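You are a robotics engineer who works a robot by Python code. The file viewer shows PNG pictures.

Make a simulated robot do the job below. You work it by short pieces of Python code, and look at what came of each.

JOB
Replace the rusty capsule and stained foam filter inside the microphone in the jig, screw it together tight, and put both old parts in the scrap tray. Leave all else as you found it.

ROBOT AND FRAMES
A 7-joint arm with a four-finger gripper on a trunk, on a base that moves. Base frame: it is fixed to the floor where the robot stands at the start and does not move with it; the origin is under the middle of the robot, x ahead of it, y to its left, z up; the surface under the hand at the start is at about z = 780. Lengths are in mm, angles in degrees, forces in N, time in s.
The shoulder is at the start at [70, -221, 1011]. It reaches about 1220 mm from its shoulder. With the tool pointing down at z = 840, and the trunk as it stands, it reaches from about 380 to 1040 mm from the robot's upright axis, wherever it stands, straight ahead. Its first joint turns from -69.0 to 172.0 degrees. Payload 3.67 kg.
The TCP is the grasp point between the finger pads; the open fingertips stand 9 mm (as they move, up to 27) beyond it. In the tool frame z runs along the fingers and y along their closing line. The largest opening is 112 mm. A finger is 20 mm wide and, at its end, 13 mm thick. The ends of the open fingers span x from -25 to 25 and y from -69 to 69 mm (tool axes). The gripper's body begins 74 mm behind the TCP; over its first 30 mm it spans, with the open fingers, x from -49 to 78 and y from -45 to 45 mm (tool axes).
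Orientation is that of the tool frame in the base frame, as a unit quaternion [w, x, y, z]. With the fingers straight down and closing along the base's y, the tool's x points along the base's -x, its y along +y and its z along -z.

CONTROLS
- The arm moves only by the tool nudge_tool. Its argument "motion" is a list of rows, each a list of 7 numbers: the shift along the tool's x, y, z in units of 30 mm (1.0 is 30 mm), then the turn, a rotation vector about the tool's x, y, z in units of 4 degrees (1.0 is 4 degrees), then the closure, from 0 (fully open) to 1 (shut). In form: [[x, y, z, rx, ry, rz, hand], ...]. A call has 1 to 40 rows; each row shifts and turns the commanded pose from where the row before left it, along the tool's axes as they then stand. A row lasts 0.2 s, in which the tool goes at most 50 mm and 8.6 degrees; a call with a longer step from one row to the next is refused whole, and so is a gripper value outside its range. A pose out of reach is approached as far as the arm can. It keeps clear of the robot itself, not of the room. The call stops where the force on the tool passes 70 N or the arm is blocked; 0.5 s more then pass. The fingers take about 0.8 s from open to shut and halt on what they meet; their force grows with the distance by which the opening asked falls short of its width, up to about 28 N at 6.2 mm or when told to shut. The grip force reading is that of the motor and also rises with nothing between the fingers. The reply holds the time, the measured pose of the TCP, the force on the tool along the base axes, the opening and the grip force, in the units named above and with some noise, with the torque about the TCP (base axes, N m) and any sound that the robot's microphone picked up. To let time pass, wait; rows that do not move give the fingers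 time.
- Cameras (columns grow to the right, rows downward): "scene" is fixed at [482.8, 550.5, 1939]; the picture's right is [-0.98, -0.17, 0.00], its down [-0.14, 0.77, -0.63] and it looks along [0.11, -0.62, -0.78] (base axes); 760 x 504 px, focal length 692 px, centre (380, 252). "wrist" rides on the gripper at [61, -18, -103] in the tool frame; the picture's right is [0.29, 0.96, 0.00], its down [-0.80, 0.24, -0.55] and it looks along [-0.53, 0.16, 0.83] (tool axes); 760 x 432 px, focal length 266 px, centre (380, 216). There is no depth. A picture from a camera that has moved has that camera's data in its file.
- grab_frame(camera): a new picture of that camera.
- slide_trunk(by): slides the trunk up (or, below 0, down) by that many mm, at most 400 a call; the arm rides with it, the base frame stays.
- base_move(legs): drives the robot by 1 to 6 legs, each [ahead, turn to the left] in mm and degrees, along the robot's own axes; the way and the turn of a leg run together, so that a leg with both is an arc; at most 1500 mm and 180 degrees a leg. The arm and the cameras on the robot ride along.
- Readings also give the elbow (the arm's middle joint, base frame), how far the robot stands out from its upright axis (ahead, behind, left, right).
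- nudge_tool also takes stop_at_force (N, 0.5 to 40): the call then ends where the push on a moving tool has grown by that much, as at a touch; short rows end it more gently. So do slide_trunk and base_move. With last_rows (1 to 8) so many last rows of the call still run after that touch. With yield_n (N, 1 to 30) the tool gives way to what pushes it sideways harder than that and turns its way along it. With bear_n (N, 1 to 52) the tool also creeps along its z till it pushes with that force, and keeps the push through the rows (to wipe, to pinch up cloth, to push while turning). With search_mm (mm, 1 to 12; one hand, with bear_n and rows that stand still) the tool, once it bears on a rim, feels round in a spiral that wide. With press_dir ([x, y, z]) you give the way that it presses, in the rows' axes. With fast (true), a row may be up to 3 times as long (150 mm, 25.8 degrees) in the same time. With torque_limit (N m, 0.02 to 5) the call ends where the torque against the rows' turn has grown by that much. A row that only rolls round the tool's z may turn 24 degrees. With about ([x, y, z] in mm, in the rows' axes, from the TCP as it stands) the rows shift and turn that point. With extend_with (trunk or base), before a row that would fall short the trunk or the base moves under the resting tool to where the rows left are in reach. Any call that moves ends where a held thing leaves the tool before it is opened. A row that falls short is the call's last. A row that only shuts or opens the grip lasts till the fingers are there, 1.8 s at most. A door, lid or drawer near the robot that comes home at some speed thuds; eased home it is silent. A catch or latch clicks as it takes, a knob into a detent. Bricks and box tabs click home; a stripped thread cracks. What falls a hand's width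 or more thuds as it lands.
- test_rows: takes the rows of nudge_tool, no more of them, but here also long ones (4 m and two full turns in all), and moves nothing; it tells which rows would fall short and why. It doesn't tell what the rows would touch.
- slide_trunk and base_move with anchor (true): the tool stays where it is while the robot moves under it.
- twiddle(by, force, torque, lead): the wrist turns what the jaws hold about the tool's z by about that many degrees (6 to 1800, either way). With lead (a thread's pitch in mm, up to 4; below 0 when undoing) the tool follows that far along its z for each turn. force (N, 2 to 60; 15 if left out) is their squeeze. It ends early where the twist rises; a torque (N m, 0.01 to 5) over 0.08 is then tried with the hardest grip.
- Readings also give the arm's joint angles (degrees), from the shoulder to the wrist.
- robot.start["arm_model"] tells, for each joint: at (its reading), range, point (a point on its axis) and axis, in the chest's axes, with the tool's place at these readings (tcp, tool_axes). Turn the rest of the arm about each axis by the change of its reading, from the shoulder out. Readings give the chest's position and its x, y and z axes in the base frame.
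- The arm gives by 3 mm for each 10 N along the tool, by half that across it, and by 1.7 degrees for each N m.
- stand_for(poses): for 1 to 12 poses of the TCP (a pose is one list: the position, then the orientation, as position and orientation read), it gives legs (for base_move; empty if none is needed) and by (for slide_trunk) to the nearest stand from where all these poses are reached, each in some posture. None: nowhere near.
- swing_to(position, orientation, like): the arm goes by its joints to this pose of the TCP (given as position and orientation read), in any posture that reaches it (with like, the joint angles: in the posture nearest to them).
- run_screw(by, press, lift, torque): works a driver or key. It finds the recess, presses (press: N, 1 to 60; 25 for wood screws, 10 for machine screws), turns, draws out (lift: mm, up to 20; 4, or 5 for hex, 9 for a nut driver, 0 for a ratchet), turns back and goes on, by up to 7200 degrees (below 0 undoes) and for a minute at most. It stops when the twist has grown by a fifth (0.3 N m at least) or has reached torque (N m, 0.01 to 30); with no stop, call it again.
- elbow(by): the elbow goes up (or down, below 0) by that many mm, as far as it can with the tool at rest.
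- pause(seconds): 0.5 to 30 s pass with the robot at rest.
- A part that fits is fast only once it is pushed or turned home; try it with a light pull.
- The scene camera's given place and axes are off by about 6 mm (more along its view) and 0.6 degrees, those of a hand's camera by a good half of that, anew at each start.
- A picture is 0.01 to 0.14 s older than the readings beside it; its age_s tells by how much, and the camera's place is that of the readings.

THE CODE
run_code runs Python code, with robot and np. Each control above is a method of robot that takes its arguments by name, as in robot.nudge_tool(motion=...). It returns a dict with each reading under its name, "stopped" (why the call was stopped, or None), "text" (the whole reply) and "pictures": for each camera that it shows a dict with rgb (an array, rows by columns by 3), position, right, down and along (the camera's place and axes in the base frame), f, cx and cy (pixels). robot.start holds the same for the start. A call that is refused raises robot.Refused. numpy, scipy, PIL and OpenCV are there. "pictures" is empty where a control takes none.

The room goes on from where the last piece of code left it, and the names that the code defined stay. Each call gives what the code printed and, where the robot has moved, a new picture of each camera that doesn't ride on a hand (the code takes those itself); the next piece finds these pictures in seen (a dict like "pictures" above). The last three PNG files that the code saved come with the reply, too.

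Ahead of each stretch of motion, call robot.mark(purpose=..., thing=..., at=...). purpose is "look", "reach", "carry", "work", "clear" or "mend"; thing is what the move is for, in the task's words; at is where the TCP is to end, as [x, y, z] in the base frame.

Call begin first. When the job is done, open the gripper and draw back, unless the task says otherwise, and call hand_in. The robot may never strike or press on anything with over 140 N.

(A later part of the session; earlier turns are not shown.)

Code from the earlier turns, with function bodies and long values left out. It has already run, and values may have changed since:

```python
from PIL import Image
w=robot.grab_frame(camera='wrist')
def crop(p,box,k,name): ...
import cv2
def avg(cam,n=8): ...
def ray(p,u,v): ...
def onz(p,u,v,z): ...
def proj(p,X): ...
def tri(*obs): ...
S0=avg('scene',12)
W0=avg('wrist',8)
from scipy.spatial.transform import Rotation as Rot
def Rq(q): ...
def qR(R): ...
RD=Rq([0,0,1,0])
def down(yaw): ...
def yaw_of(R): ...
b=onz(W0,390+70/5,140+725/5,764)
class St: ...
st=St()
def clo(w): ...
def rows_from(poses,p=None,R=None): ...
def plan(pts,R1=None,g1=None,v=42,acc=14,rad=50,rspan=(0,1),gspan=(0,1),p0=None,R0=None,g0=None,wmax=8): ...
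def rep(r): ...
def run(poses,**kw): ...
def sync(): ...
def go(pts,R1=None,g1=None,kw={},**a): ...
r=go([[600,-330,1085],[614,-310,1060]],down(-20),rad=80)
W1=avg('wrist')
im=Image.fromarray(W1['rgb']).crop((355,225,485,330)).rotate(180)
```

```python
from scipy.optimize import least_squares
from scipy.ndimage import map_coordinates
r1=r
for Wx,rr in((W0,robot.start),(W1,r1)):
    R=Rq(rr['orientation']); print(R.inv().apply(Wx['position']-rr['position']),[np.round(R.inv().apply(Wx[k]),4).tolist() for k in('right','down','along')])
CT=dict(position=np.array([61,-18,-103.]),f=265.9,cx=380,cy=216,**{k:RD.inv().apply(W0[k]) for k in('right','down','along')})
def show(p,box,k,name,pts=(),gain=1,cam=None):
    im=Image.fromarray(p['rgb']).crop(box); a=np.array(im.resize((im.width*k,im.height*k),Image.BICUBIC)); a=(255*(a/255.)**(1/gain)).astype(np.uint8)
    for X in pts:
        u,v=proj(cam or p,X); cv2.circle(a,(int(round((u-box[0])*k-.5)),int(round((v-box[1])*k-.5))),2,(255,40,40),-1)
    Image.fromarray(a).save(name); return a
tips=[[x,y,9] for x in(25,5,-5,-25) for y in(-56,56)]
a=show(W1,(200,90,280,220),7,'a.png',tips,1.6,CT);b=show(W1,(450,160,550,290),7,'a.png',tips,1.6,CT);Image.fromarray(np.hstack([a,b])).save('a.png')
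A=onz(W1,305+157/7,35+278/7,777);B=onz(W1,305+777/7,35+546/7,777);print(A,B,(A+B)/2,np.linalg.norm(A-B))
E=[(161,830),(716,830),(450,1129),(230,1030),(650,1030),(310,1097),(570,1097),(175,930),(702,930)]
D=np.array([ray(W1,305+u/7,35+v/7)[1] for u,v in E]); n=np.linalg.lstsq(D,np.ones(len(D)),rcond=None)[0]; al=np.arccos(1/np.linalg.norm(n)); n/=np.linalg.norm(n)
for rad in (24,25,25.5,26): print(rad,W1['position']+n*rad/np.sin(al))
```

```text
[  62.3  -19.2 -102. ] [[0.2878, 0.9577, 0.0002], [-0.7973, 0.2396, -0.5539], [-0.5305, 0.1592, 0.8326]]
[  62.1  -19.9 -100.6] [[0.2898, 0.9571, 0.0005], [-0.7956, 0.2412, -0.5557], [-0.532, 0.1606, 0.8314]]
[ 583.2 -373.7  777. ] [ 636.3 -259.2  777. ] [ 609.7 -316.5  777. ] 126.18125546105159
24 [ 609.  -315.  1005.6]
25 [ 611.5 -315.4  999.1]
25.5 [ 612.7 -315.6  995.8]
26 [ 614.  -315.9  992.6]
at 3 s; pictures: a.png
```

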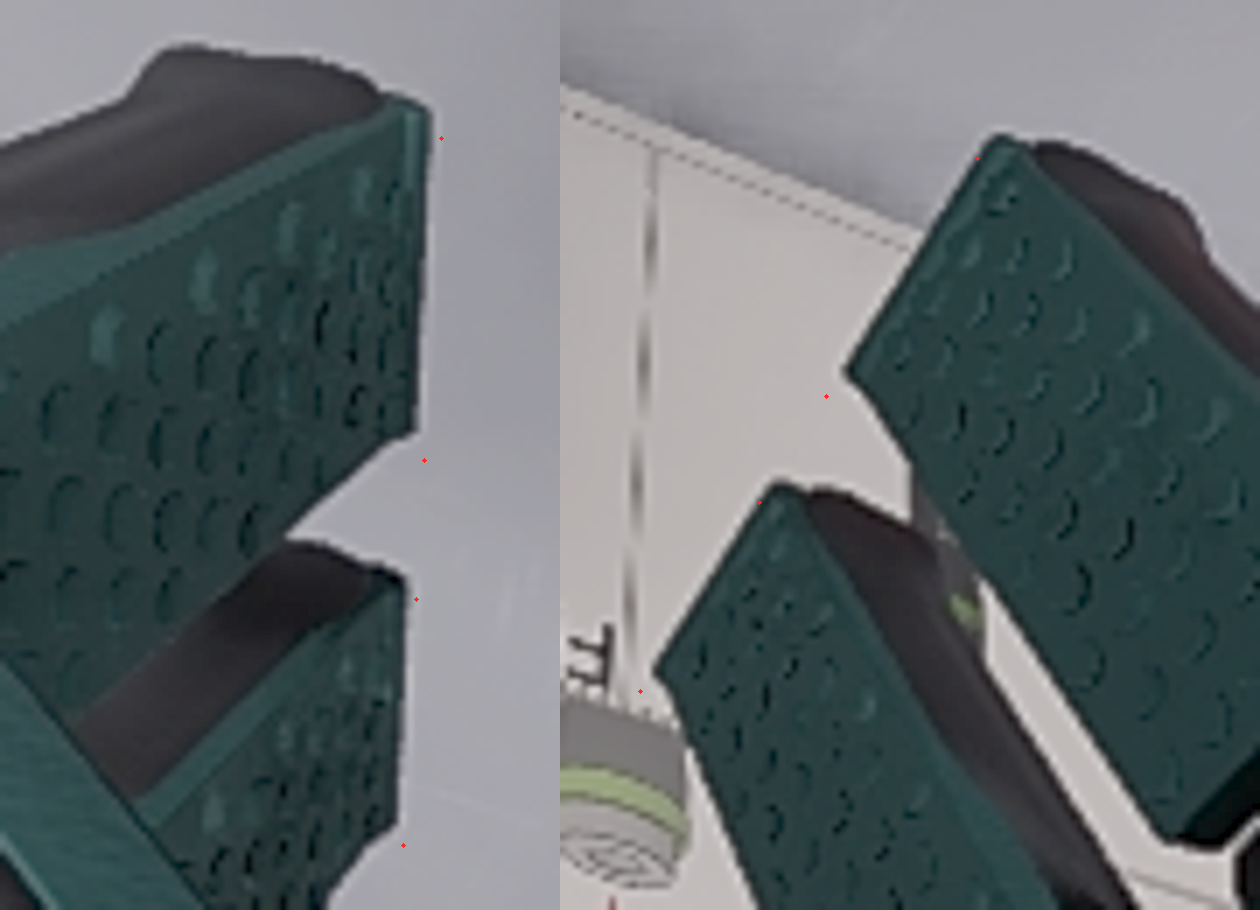

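```python
obs=np.array([[200+432/7,90+110/7],[450+435/7,160+132/7],[200+417/7,90+432/7],[450+283/7,160+371/7],[200+408/7,90+578/7],[450+213/7,160+482/7],[200+398/7,90+824/7],[450+93/7,160+669/7]])
def camT(x):
    Q=Rot.from_rotvec(x[3:6],degrees=True); return dict(CT,position=CT['position']+x[:3],**{k:Q.apply(CT[k]) for k in('right','down','along')})
sol=least_squares(lambda x:np.r_[(proj(camT(x),tips)-obs).ravel()/.5,x[:3]/4,x[3:]/.35],np.zeros(6)); print(np.round(sol.x,2).tolist(),sol.fun[:16]*.5)
CX=sol.x.copy()
M0=np.array([CT[k] for k in('right','down','along')]).T
def toolpose(p):
    R=Rot.from_matrix(np.array([p[k] for k in('right','down','along')]).T@np.linalg.inv(M0)); return p['position']-R.apply(CT['position']),R
def fix(p,x=None,pose=None):
    c=camT(CX if x is None else x); P,R=pose or toolpose(p)
    return dict(p,position=P+R.apply(c['position']),**{k:R.apply(c[k]) for k in('right','down','along')})
F0,F1=fix(W0),fix(W1)
A,e=tri((F0,390+372/5,140+326/5),(F1,305+157/7,35+278/7));B=onz(F1,305+777/7,35+546/7,A[2]);print(A,e,B,(A+B)/2)
def ball(p,E):
    D=np.array([ray(p,u,v)[1] for u,v in E]); n=np.linalg.lstsq(D,np.ones(len(D)),rcond=None)[0]; al=np.arccos(1/np.linalg.norm(n)); n/=np.linalg.norm(n); return lambda rad:p['position']+n*rad/np.sin(al)
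E1=[(305+u/7,35+v/7) for u,v in E]
for rad in(24,25,26): print(rad,ball(F1,E1)(rad))
print(toolpose(W0)[0],toolpose(W1)[0])
AM=robot.start['arm_model']
def fk(J):
    P=np.array(AM['tcp'],float);R=Rot.from_matrix(np.array(AM['tool_axes']).T)
    for i in range(6,-1,-1):
        a=np.array(AM['axis'][i]);Q=Rot.from_rotvec(a/np.linalg.norm(a)*(J[i]-AM['at'][i]),degrees=True);o=np.array(AM['point'][i]);P=o+Q.apply(P-o);R=Q*R
    return P,R
for rr in(robot.start,r1): print(np.array(rr['chest axes']).T@fk(rr['joint angles'])[0]+rr['chest position'])
```

```text
[-1.46, 0.36, 0.83, -0.09, -0.3, 0.23] [-0.1 -0.6 -0.  -0.4 -0.   0.3 -0.3  0.3  0.3 -0.2  0.  -0.2  0.2  0.4
 -0.2  0.5]
[ 586.6 -373.7  779.3] [array([ 0.2, -0.2]), array([-0.1,  0.3])] [ 639.4 -260.1  779.3] [ 613.  -316.9  779.3]
24 [ 611.3 -315.4 1005.1]
25 [ 613.8 -315.9  998.6]
26 [ 616.3 -316.3  992.1]
[ 426.5 -597.7 1131.2] [ 612.8 -308.  1058.4]
[ 427.5 -596.2 1133. ]
[ 614.  -306.6 1061.1]
at 3 s; pictures: none, as the robot has not moved
```

```python
W1b=avg('wrist');print(toolpose(W1b)[0],yaw_of(toolpose(W1b)[1]));crop(W1b,(305,35,435,205),7,'a.png')
```

```text
[ 612.8 -308.  1058.4] -19.80006256509072
at 3 s; pictures: a.png
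```

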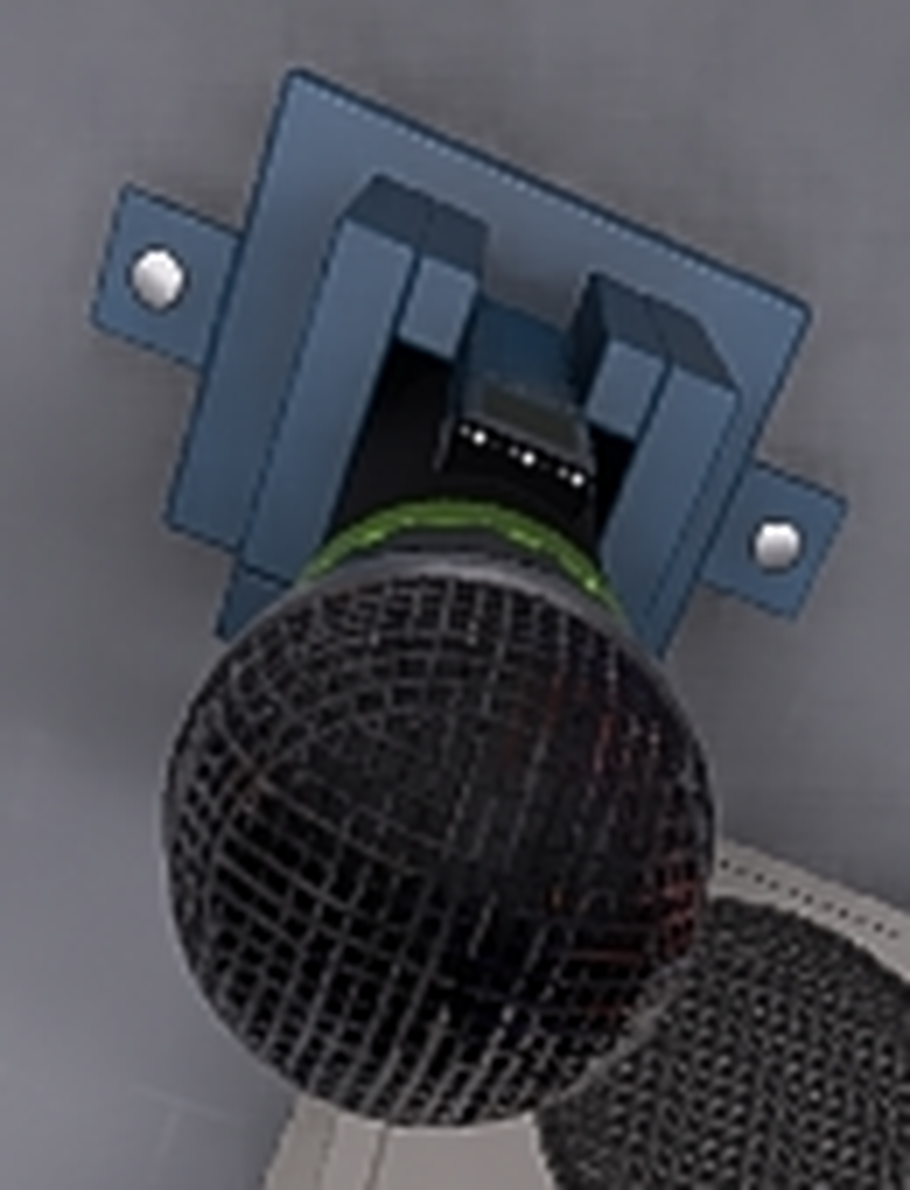

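```python
sync()
robot.mark(purpose='reach',thing='microphone grille',at=[615,-314.7,1005])
r2=go([[615,-314.7,1040],[615,-314.7,1005]],down(-20),clo(70),v=20,acc=8,rad=15)
W2=avg('wrist');F2=fix(W2);print(toolpose(W2)[0]);show(W2,(260,60,500,320),4,'a.png',gain=1.4);
```

```text
t 4.8 p [614.3, -318.0, 1004.8] yaw -20.1 z-ax [0.34, -0.06] F [-0.2, 0.5, 1.0] T [0.03, 0.0, 0.01] w 69.0 gf 0.0 J [161.7, -13.7, -22.0, 116.2, 24.0, -53.3, -12.3] stop None {"joints allow a turn about the tool's z of": [0.0, -230.0]}
[ 612.1 -317.1 1002.3]
at 5 s; pictures: scene, a.png
```

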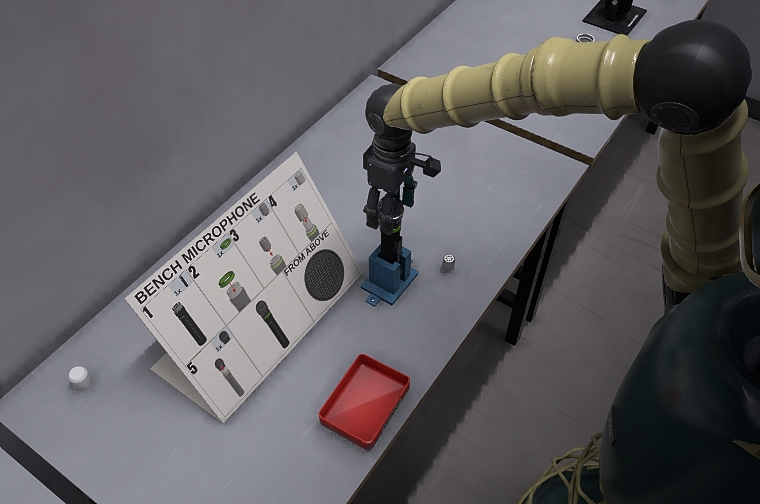

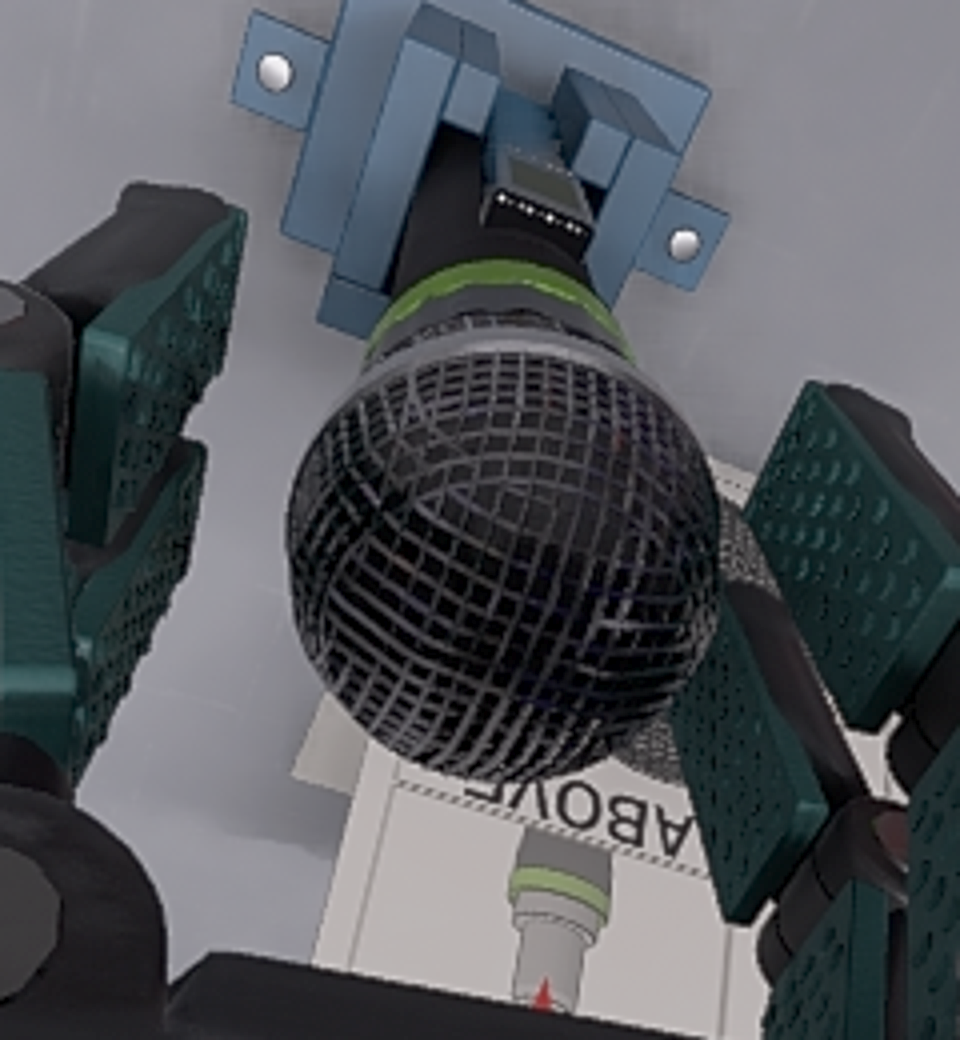

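```python
st.p=np.array([614.7,-318,1004.4]); st.R=down(-20)*(Rq(r1['orientation']).inv()*down(-20)); print(np.degrees(st.R.apply([0,0,1])[:2]).tolist(),yaw_of(st.R))
def edge_pts(p,c,r0,angs,span=5):
    g=p['rgb'].astype(float).mean(2);out=[]
    for a in np.radians(angs):
        s=np.arange(r0-span,r0+span,.1);u=c[0]+s*np.cos(a);v=c[1]+s*np.sin(a);I=map_coordinates(g,[v-.5,u-.5],order=1)
        th=(I[-15:].mean()+I[:25].mean())/2; i=np.where(I<th)[0][-1]; out.append((u[i],v[i]))
    return out
E2=edge_pts(W2,(260+506/4,60+565/4),54.5,list(range(85,172,6))+[-15,-10]);E1=edge_pts(W1,(305+440/7,35+852/7),39.5,list(range(75,165,6))+[-12,-8],4)
for rad in(24,24.5,25,25.5,26): print(rad,ball(F1,E1)(rad),ball(F2,E2)(rad),ball(camT(CX),E2)(rad))
print(tri((F1,305+157/7,35+278/7),(F2,260+274/4,60+72/4),(F0,390+372/5,140+326/5)))
print(onz(F2,260+274/4,60+72/4,779),onz(F2,260+684/4,60+244/4,779))
c=camT(CX)
for uv,x in(((247,211),25),((808,380),25),((742,518),5),((207,447),-5),((667,712),-25)):
    o,d=ray(c,260+uv[0]/4,60+uv[1]/4);print(o+d*(x-o[0])/d[0])
def circ(c,r,n=48): a=np.linspace(0,2*np.pi,n,endpoint=False); return list(np.array(c,float)+r*np.c_[np.cos(a),np.sin(a),0*a])
show(W2,(310,100,460,270),6,'a.png',circ([0,0,8],25.5)+circ([0,0,12],25.5)+circ([0,0,44],20)+circ([0,0,50],20),1.4,c);
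```

```text
[0.2256562529008301, -0.039945581361216065] -20.076966803205057
24 [ 611.6 -315.4 1004.1] [ 611.7 -313.5 1003.2] [ 1.5  3.3 -0.9]
24.5 [ 612.8 -315.6 1000.9] [ 613.  -313.5 1001.1] [0.3 3.7 1.2]
25 [ 614.1 -315.8  997.6] [ 614.3 -313.5  999. ] [-0.9  4.2  3.3]
25.5 [ 615.3 -316.1  994.4] [ 615.6 -313.5  996.9] [-2.1  4.6  5.4]
26 [ 616.6 -316.3  991.1] [ 616.9 -313.5  994.8] [-3.3  5.   7.5]
(array([ 586.3, -373.1,  778.7]), [array([ 0.4, -0.1]), array([-0.8,  1.1]), array([ 0.4, -0.4])])
[ 585.2 -372.   779. ] [ 638.1 -258.1  779. ]
[ 25.  -34.7  22.9]
[25.  34.4 22.5]
[ 5.  34.8 22.8]
[ -5.  -34.8  22.9]
[-25.   35.5  17.9]
at 5 s; pictures: a.png
```

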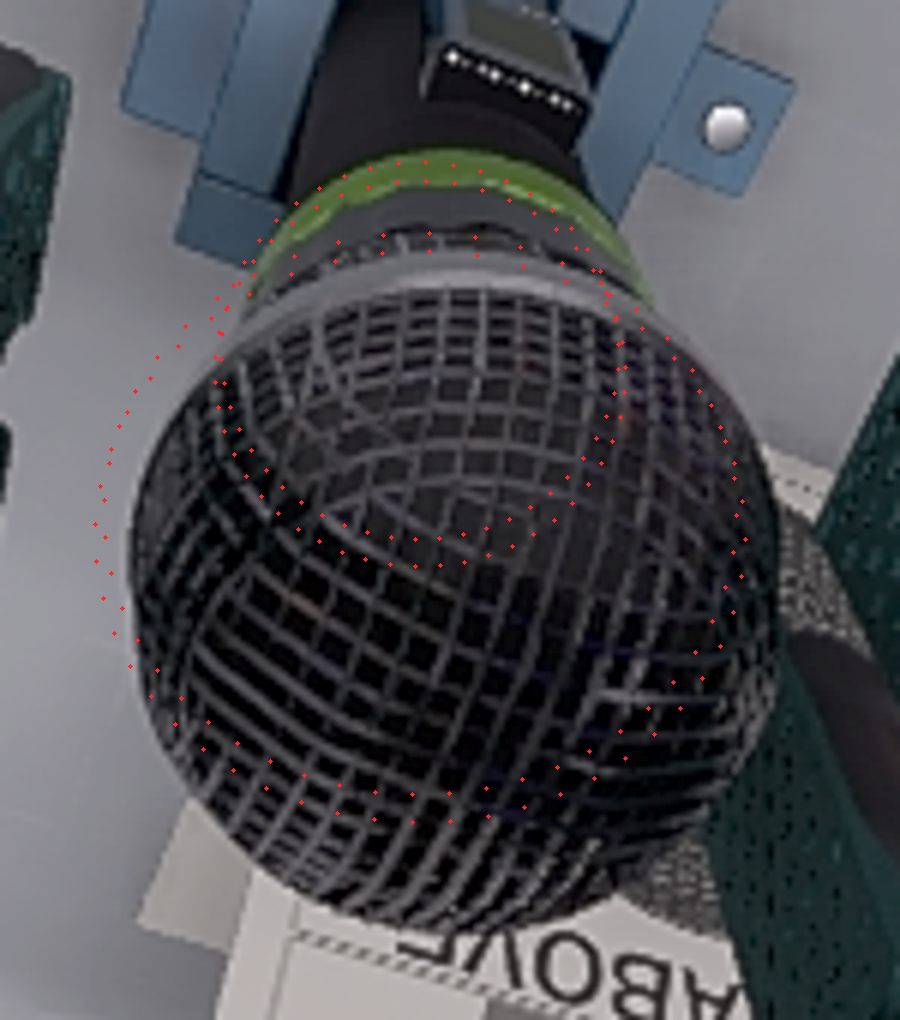

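```python
def pose_r(r): return np.array(r['position'],float),Rq(r['orientation'])
def look(n=8):
    return fix(avg('wrist',n),pose=pose_r(st.last))
F0,F1,F2=fix(W0,pose=pose_r(robot.start)),fix(W1,pose=pose_r(r1)),fix(W2,pose=pose_r(r2))
for rad in(24,24.5,25): print(rad,ball(F1,E1)(rad),ball(F2,E2)(rad))
MIC=np.array([615.6,-314.4])
robot.mark(purpose='reach',thing='microphone grille',at=[*MIC,1004])
P=np.r_[MIC,1004]
r3=run([(P,down(-20),clo(60)),(P,down(-20),clo(54)),(P,down(-20),clo(42)),(P,down(-20),clo(42)),(P,down(-20),clo(42))])
F3=look();show(F3,(260,60,500,320),4,'a.png',gain=1.4);
```

```text
24 [ 612.9 -314.  1006.4] [ 614.  -314.4 1005.7]
24.5 [ 614.2 -314.3 1003.1] [ 615.3 -314.4 1003.6]
25 [ 615.4 -314.5  999.8] [ 616.6 -314.4 1001.5]
t 6.4 p [615.3, -314.7, 1003.8] yaw -20.0 z-ax [-0.02, -0.11] F [0.0, -0.7, 0.8] T [0.02, -0.02, -0.02] w 46.4 gf 15.8 J [161.5, -13.9, -21.8, 115.9, 23.9, -53.9, -12.0] stop None {'mean force': [0.03, -0.07, 0.55], "joints allow a turn about the tool's z of": [0.0, -230.0]}
at 6 s; pictures: scene, a.png
```

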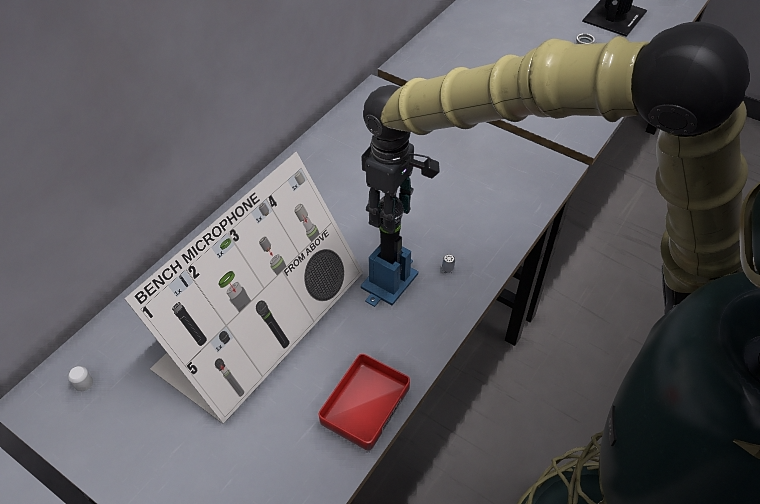

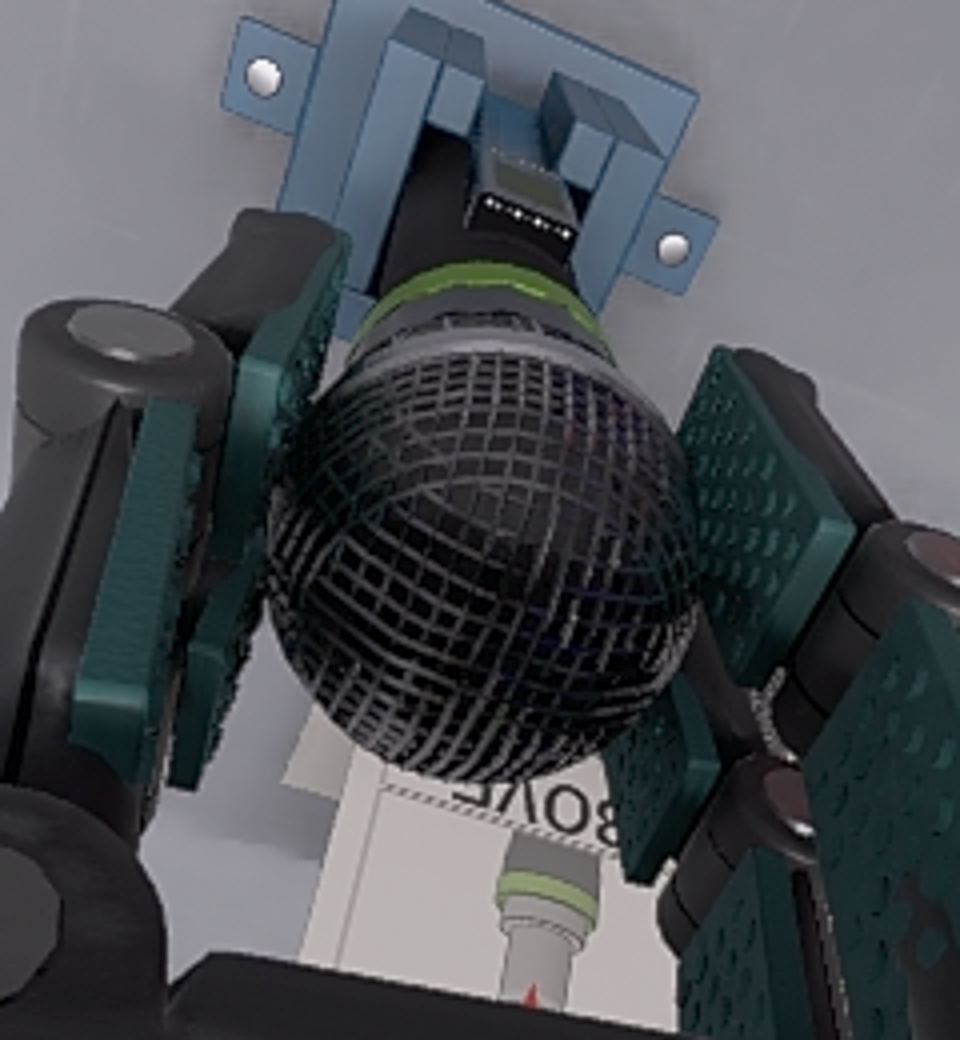

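```python
robot.mark(purpose='work',thing='microphone grille',at=[*MIC,1008])
r4=robot.twiddle(by=-360,force=28,torque=1.0,lead=-2);print(r4['text']);st.last=r4
F4=look();show(F4,(260,60,500,320),4,'a.png',gain=1.4);
```

```text
t: 24.1
position: [614.5, -315.6, 1007.1]
orientation: [-0.002, 0.983, -0.182, 0.001]
ft_force: [-0.3, -0.1, 0.6]
mean force: [-0.13, 0.3, -0.7]
ft_torque: [-0.01, -0.01, 0.03]
width: 69.1
grasp_force: 0.0
joint angles: [159.5, 45.7, 26.5, 116.1, -52.5, -72.3, -120.6]
elbow: [231.8, -583.7, 1350.8]
trunk travel left (down, up): [-460.0, 380.0]
robot x, y, heading: [-2.0, -4.0, -0.0]
stands out: [702.0, 280.0, 300.0, 682.0]
chest position: [1.0, -0.6, 1010.9]
chest axes: [[1.0, 0.0, -0.0001], [0.0, 1.0, 0.0005], [0.0001, -0.0005, 1.0]]
fingers rolled: -360.0
strokes: 3
at 24 s; pictures: scene, a.png
```

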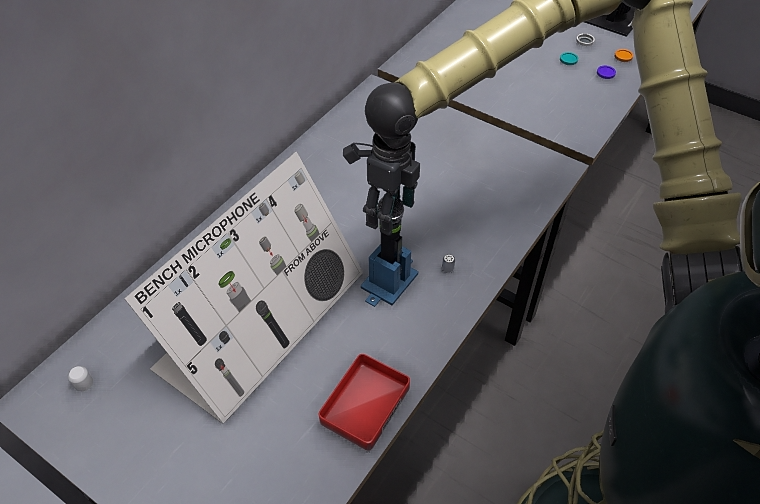

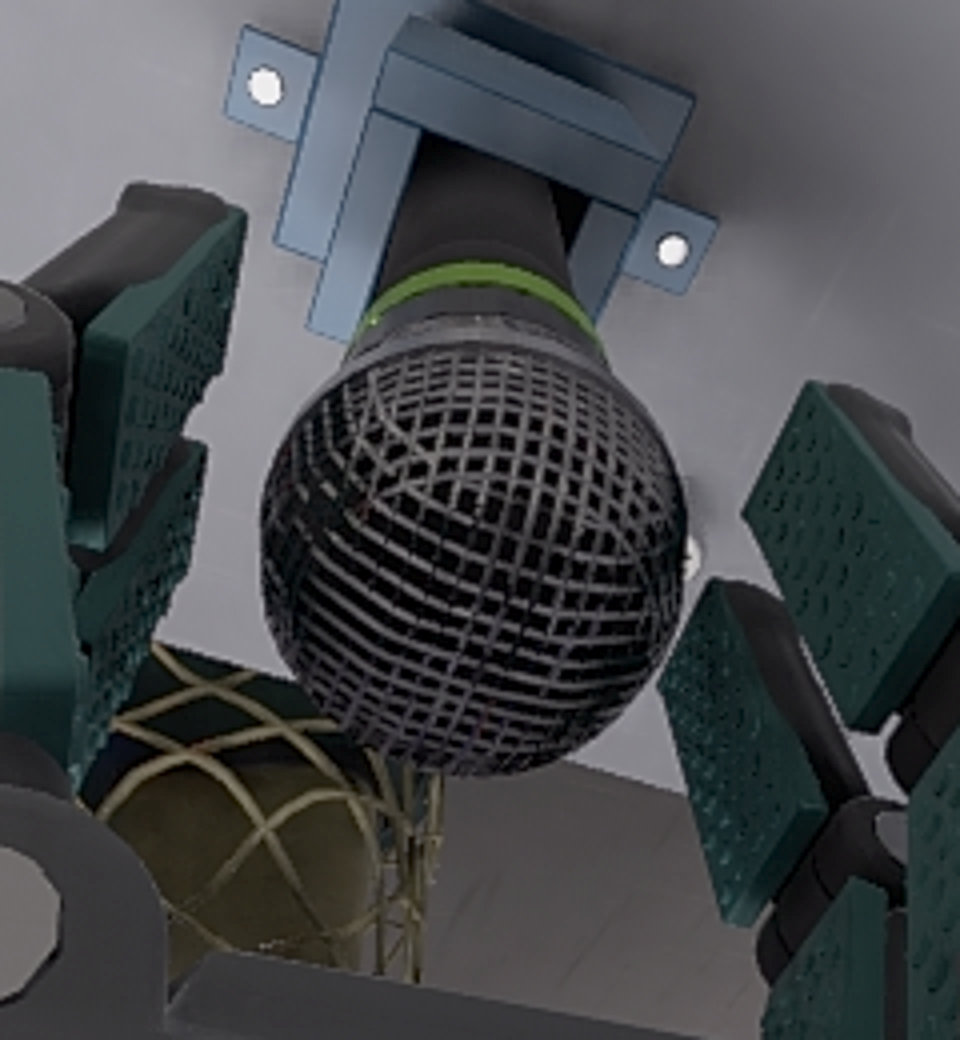

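```python
E4=edge_pts(F4,(260+474/4,60+555/4),54.5,[60,66,72,78,84,150,156,162,168,174,180,-10,-16,20,26,32,40,48])
for rad in(24,24.5,25): print(rad,ball(F2,E2)(rad),ball(F4,E4)(rad),ball(camT(CX),E4)(rad))
a=show(F3,(330,105,430,170),10,'a.png',gain=1.4);b=show(F4,(330,105,430,170),10,'a.png',gain=1.4);Image.fromarray(np.vstack([a,b])).save('a.png')
S4=avg('scene',12)
a=show(S0,(355,180,425,290),8,'b.png',gain=1.4);b=show(S4,(355,180,425,290),8,'b.png',gain=1.4);Image.fromarray(np.hstack([a,b])).save('b.png');crop(F4,(0,0,760,432),2,'c.png')
```

```text
24 [ 614.  -314.4 1005.7] [ 615.9 -315.6 1006.2] [ 1.3 -0.5  0.9]
24.5 [ 615.3 -314.4 1003.6] [ 614.7 -315.5 1004. ] [ 0.1 -0.2  3.1]
25 [ 616.6 -314.4 1001.5] [ 613.4 -315.3 1001.9] [-1.1  0.2  5.2]
at 24 s; pictures: a.png, b.png, c.png
```

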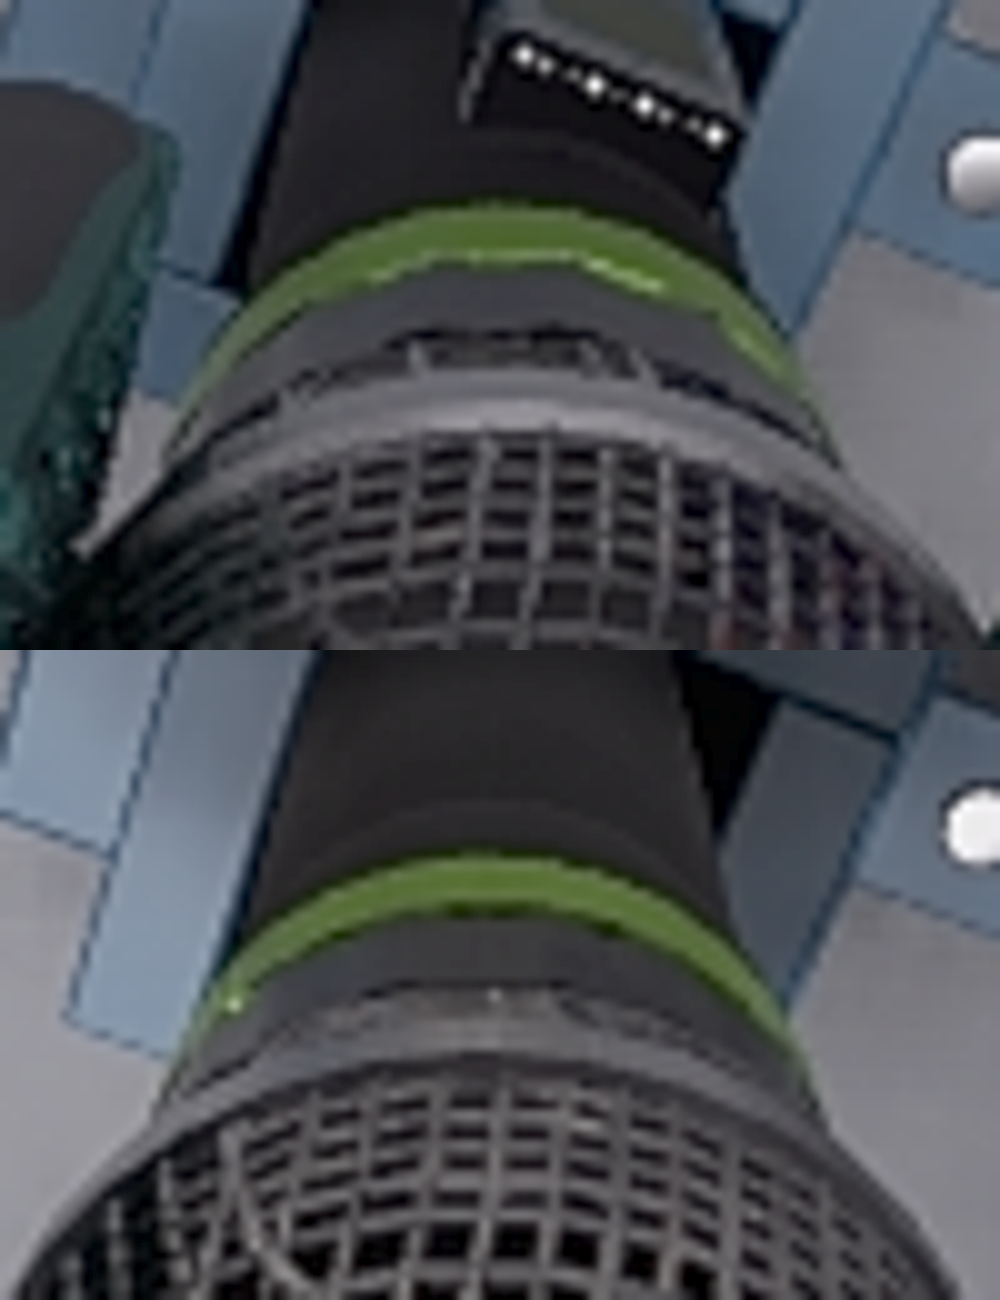

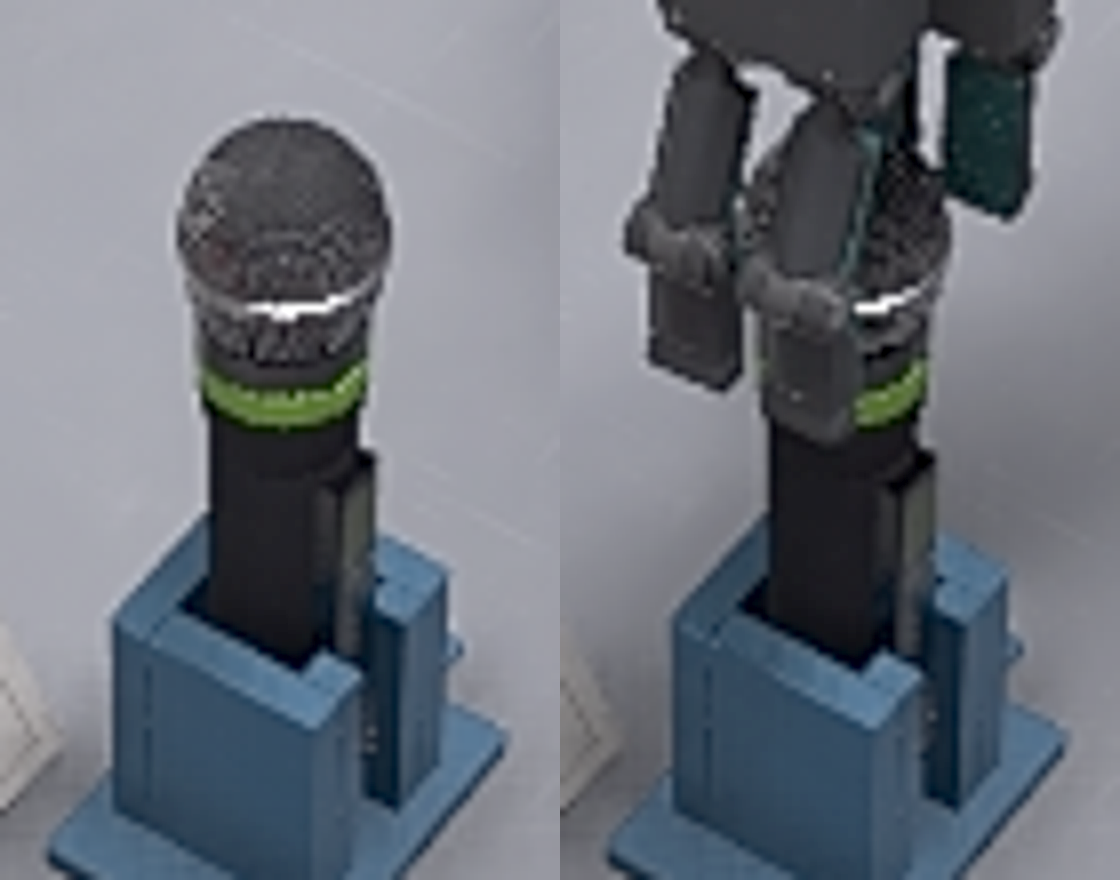

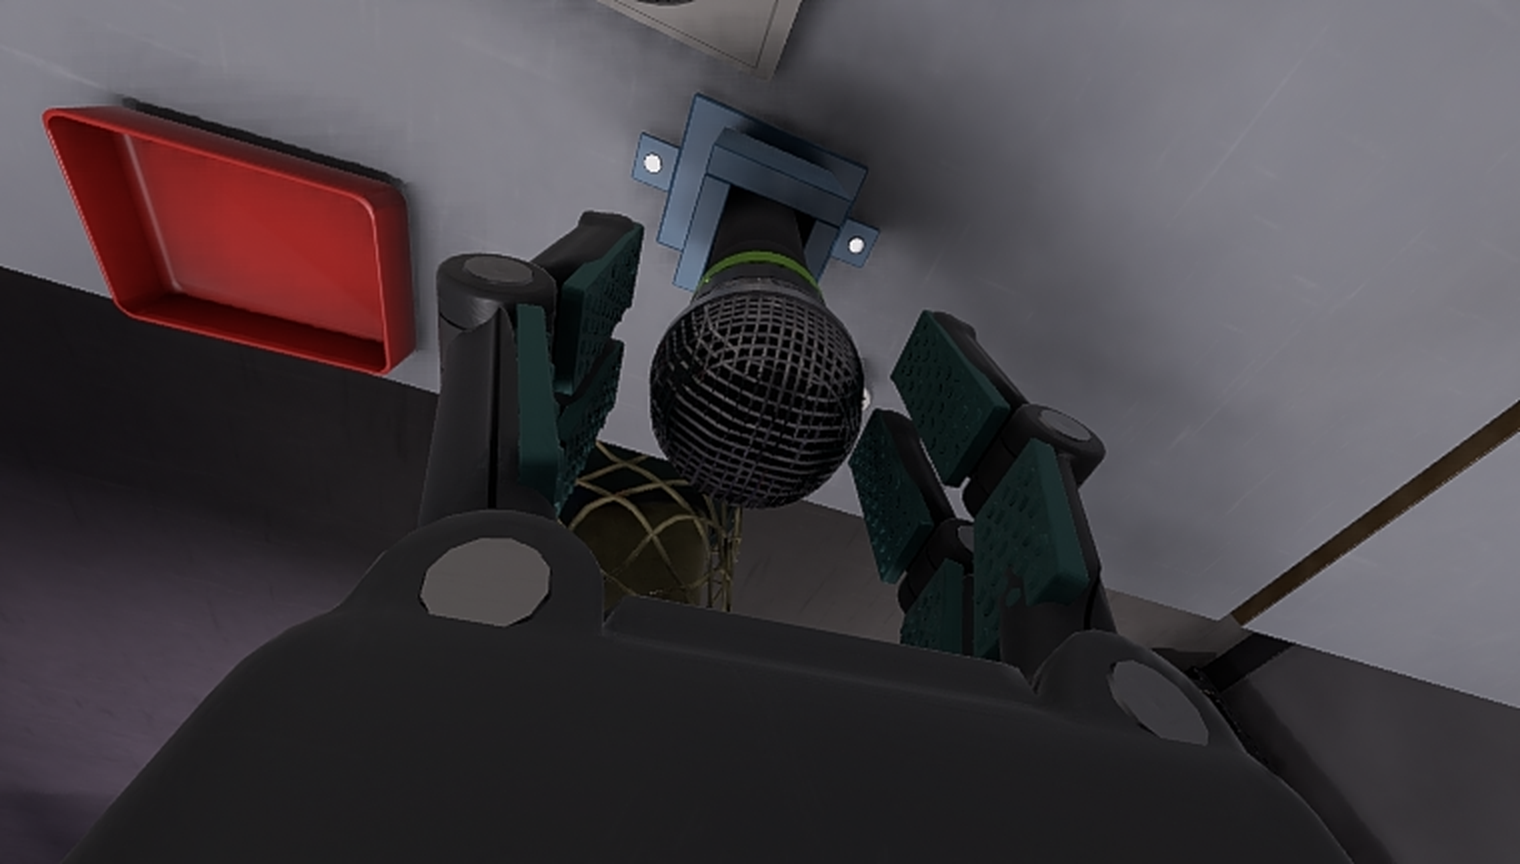

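```python
robot.mark(purpose='work',thing='microphone grille',at=[*MIC,1010])
r5=robot.twiddle(by=-900,force=20,torque=0.6,lead=-1.5);print(r5['text']);st.last=r5
F5=look();show(F5,(260,60,500,320),4,'a.png',gain=1.4);S5=avg('scene',12)
a=show(S0,(355,180,425,290),8,'b.png',gain=1.4);b=show(S5,(355,180,425,290),8,'b.png',gain=1.4);Image.fromarray(np.hstack([a,b])).save('b.png')
```

```text
t: 63.5
position: [615.3, -314.2, 1019.9]
orientation: [-0.001, 0.985, 0.171, 0.001]
ft_force: [-0.7, -0.8, 0.6]
ft_torque: [0.01, 0.0, 0.02]
width: 46.1
grasp_force: 27.3
joint angles: [152.5, 53.0, 39.0, 115.5, -58.3, -81.2, -155.8]
elbow: [245.6, -622.4, 1292.4]
trunk travel left (down, up): [-461.0, 379.0]
robot x, y, heading: [-2.0, -4.0, -0.0]
stands out: [690.0, 280.0, 300.0, 722.0]
chest position: [1.4, -0.2, 1012.3]
chest axes: [[1.0, 0.0, -0.0002], [0.0, 1.0, 0.0005], [0.0002, -0.0005, 1.0]]
fingers rolled: -760.0
strokes: 5
stopped: it has come off its thread and is still held
at 64 s; pictures: scene, a.png, b.png
```

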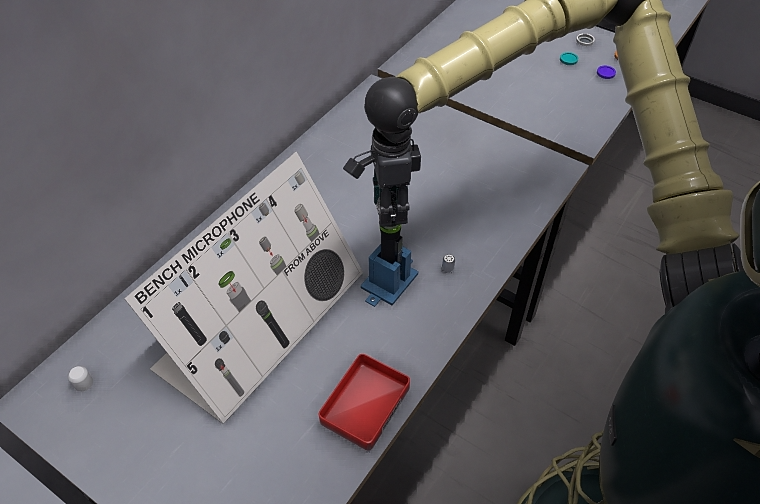

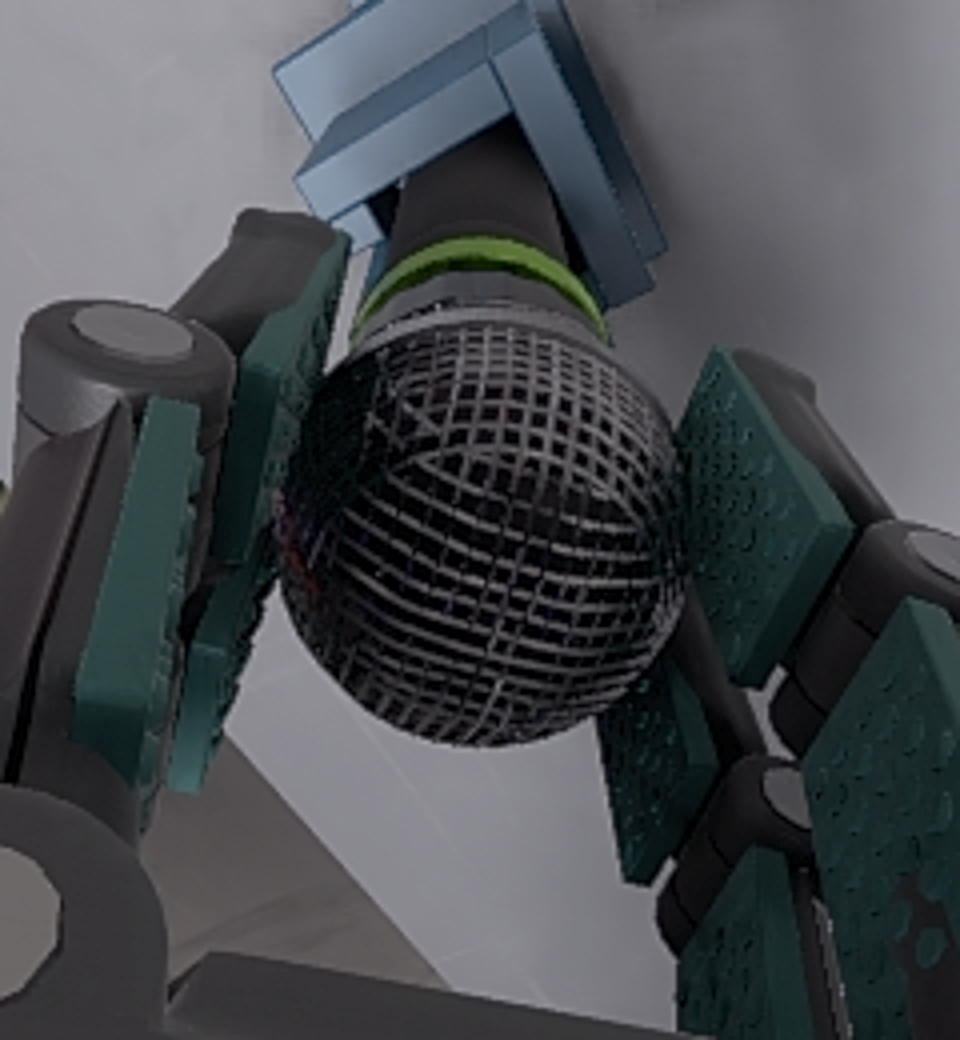

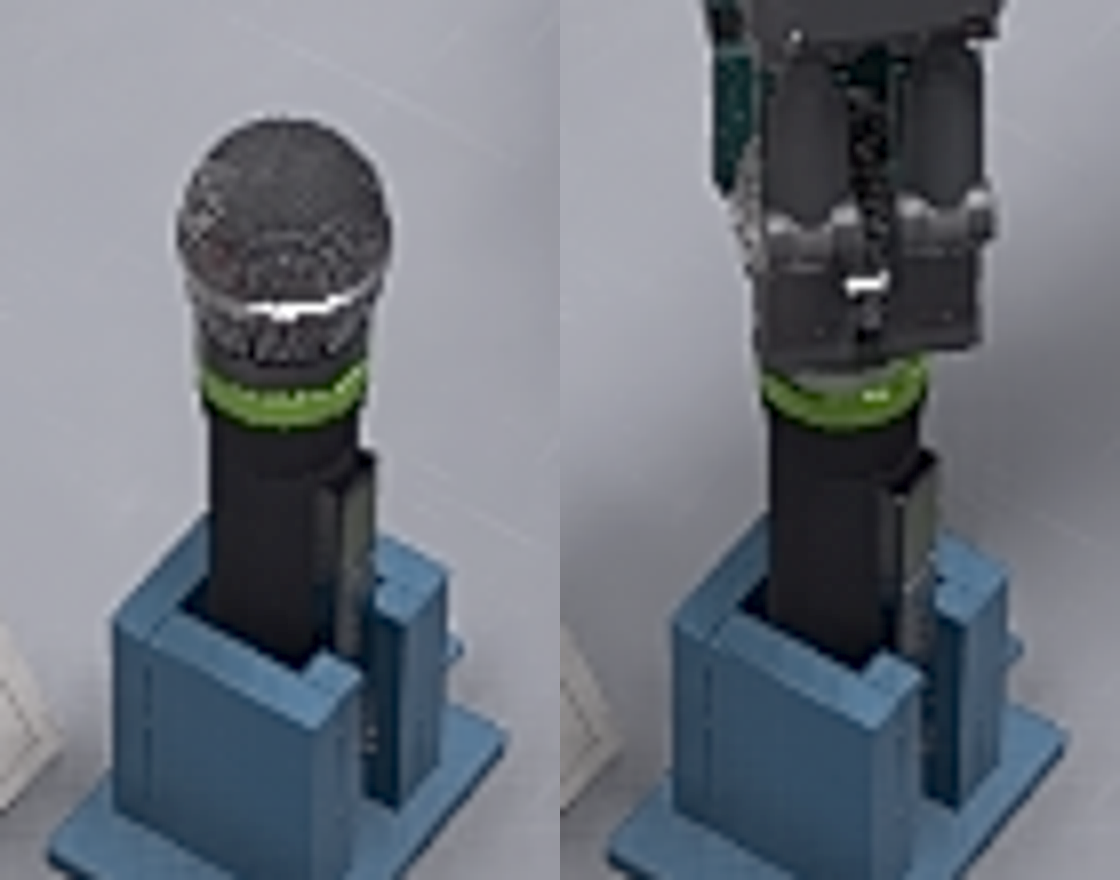

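```python
E5=edge_pts(F5,(260+483/4,60+534/4),52.5,range(62,150,5))
print(ball(camT(CX),E5)(24.5),ball(F5,E5)(24.5))
sync(); st.g=clo(40); st.p[:2]=MIC; Y=yaw_of(st.R); st.R=down(Y)
robot.mark(purpose='carry',thing='microphone grille',at=[*MIC,1080])
r6=go([[*MIC,1080]],v=12,acc=4)
F6=look();show(F6,(260,60,500,320),4,'a.png',gain=1.4);S6=avg('scene',12)
show(S6,(345,150,435,290),8,'b.png',gain=1.4);
```

```text
[-2.   1.1 10.7] [ 613.8 -315.9 1009.2]
t 65.7 p [613.9, -316.0, 1079.2] yaw -160.3 z-ax [0.11, 0.02] F [-0.1, 0.5, -0.9] T [0.0, 0.03, -0.01] w 46.1 gf 27.1 J [149.7, 55.1, 49.2, 111.8, -57.7, -90.3, -154.7] stop None {"joints allow a turn about the tool's z of": [340.0, -20.0]}
at 66 s; pictures: scene, a.png, b.png
```

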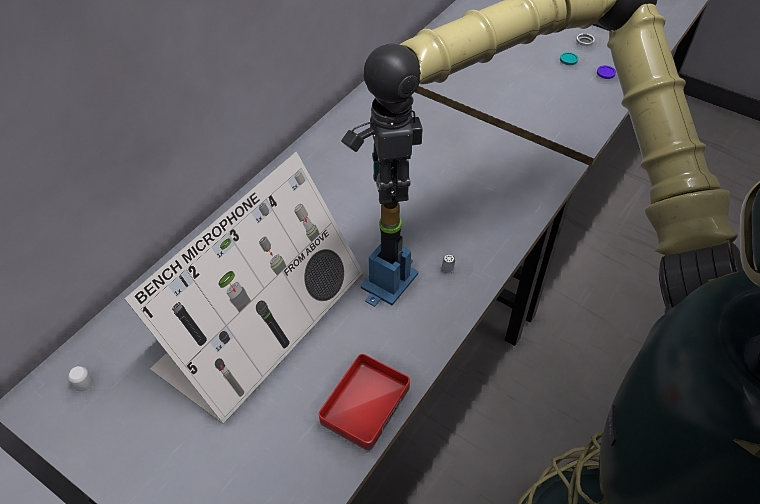

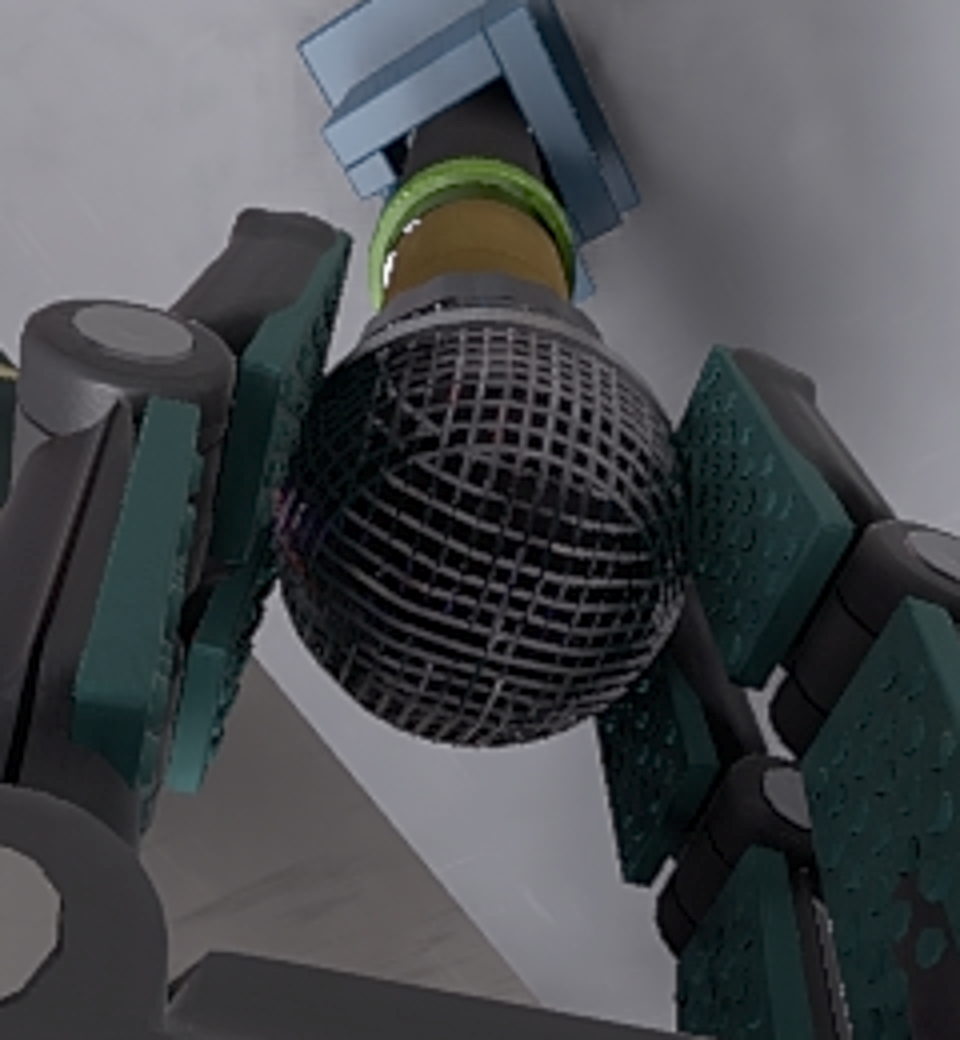

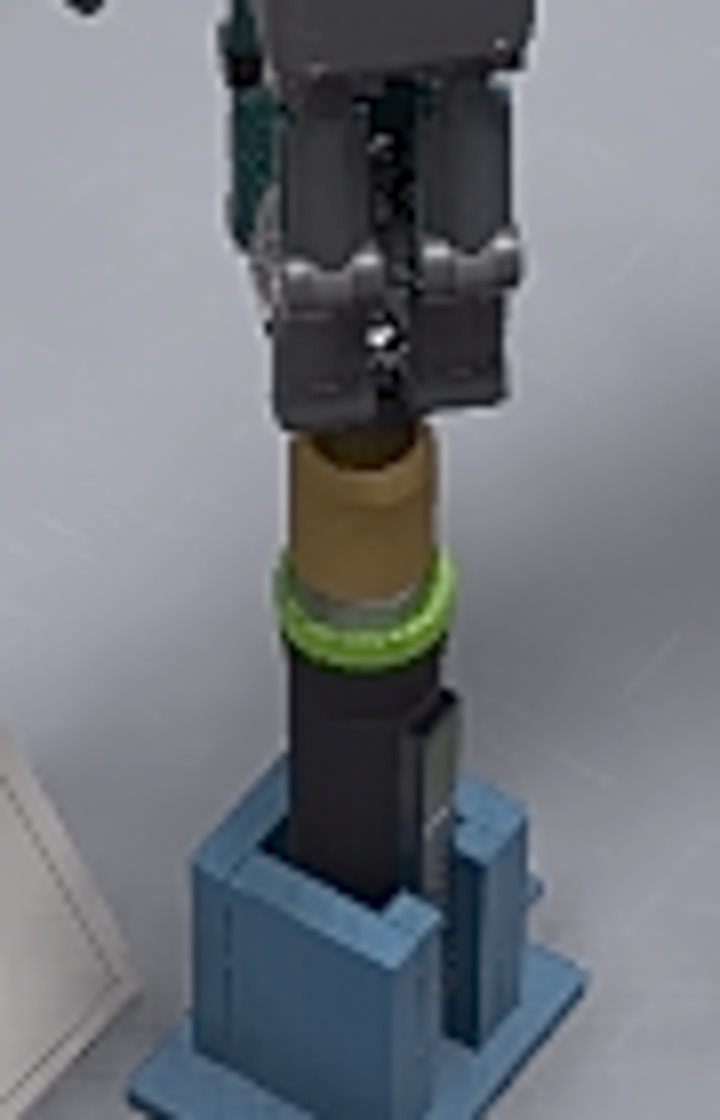

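```python
st.p=np.array([614.6,-315.4,1079.5])
G=np.array([552,-182.])
ps=plan([[*(MIC+(G-MIC)*.15),1090],[*G,1085],[*G,838]],down(24),rad=[10,70],v=30,acc=8,rspan=(0,.8),wmax=8.5)
print(len(ps),[round(yaw_of(p[1])) for p in ps]); t=robot.test_rows(motion=rows_from(ps))['text'];print(t)
if 'every row' in t:
    robot.mark(purpose='carry',thing='microphone grille',at=[*G,824])
    r7=run(ps);F7=look();crop(F7,(0,0,760,432),2,'a.png');S7=avg('scene',12);show(S7,(345,180,475,350),6,'b.png',gain=1.4)
```

```text
30 [-161, -165, -170, -178, 173, 165, 157, 148, 140, 132, 123, 115, 107, 98, 90, 82, 73, 65, 56, 48, 40, 31, 24, 24, 24, 24, 24, 24, 24, 24]
every row is in reach
t 72.2 p [550.2, -182.5, 838.2] yaw 24.4 z-ax [-0.02, 0.11] F [-0.1, -0.4, -0.5] T [0.04, 0.02, 0.0] w 46.1 gf 26.9 J [153.0, 18.4, 16.2, 130.8, -44.2, -34.5, 21.3] stop None {"joints allow a turn about the tool's z of": [170.0, -220.0]}
at 72 s; pictures: scene, a.png, b.png
```

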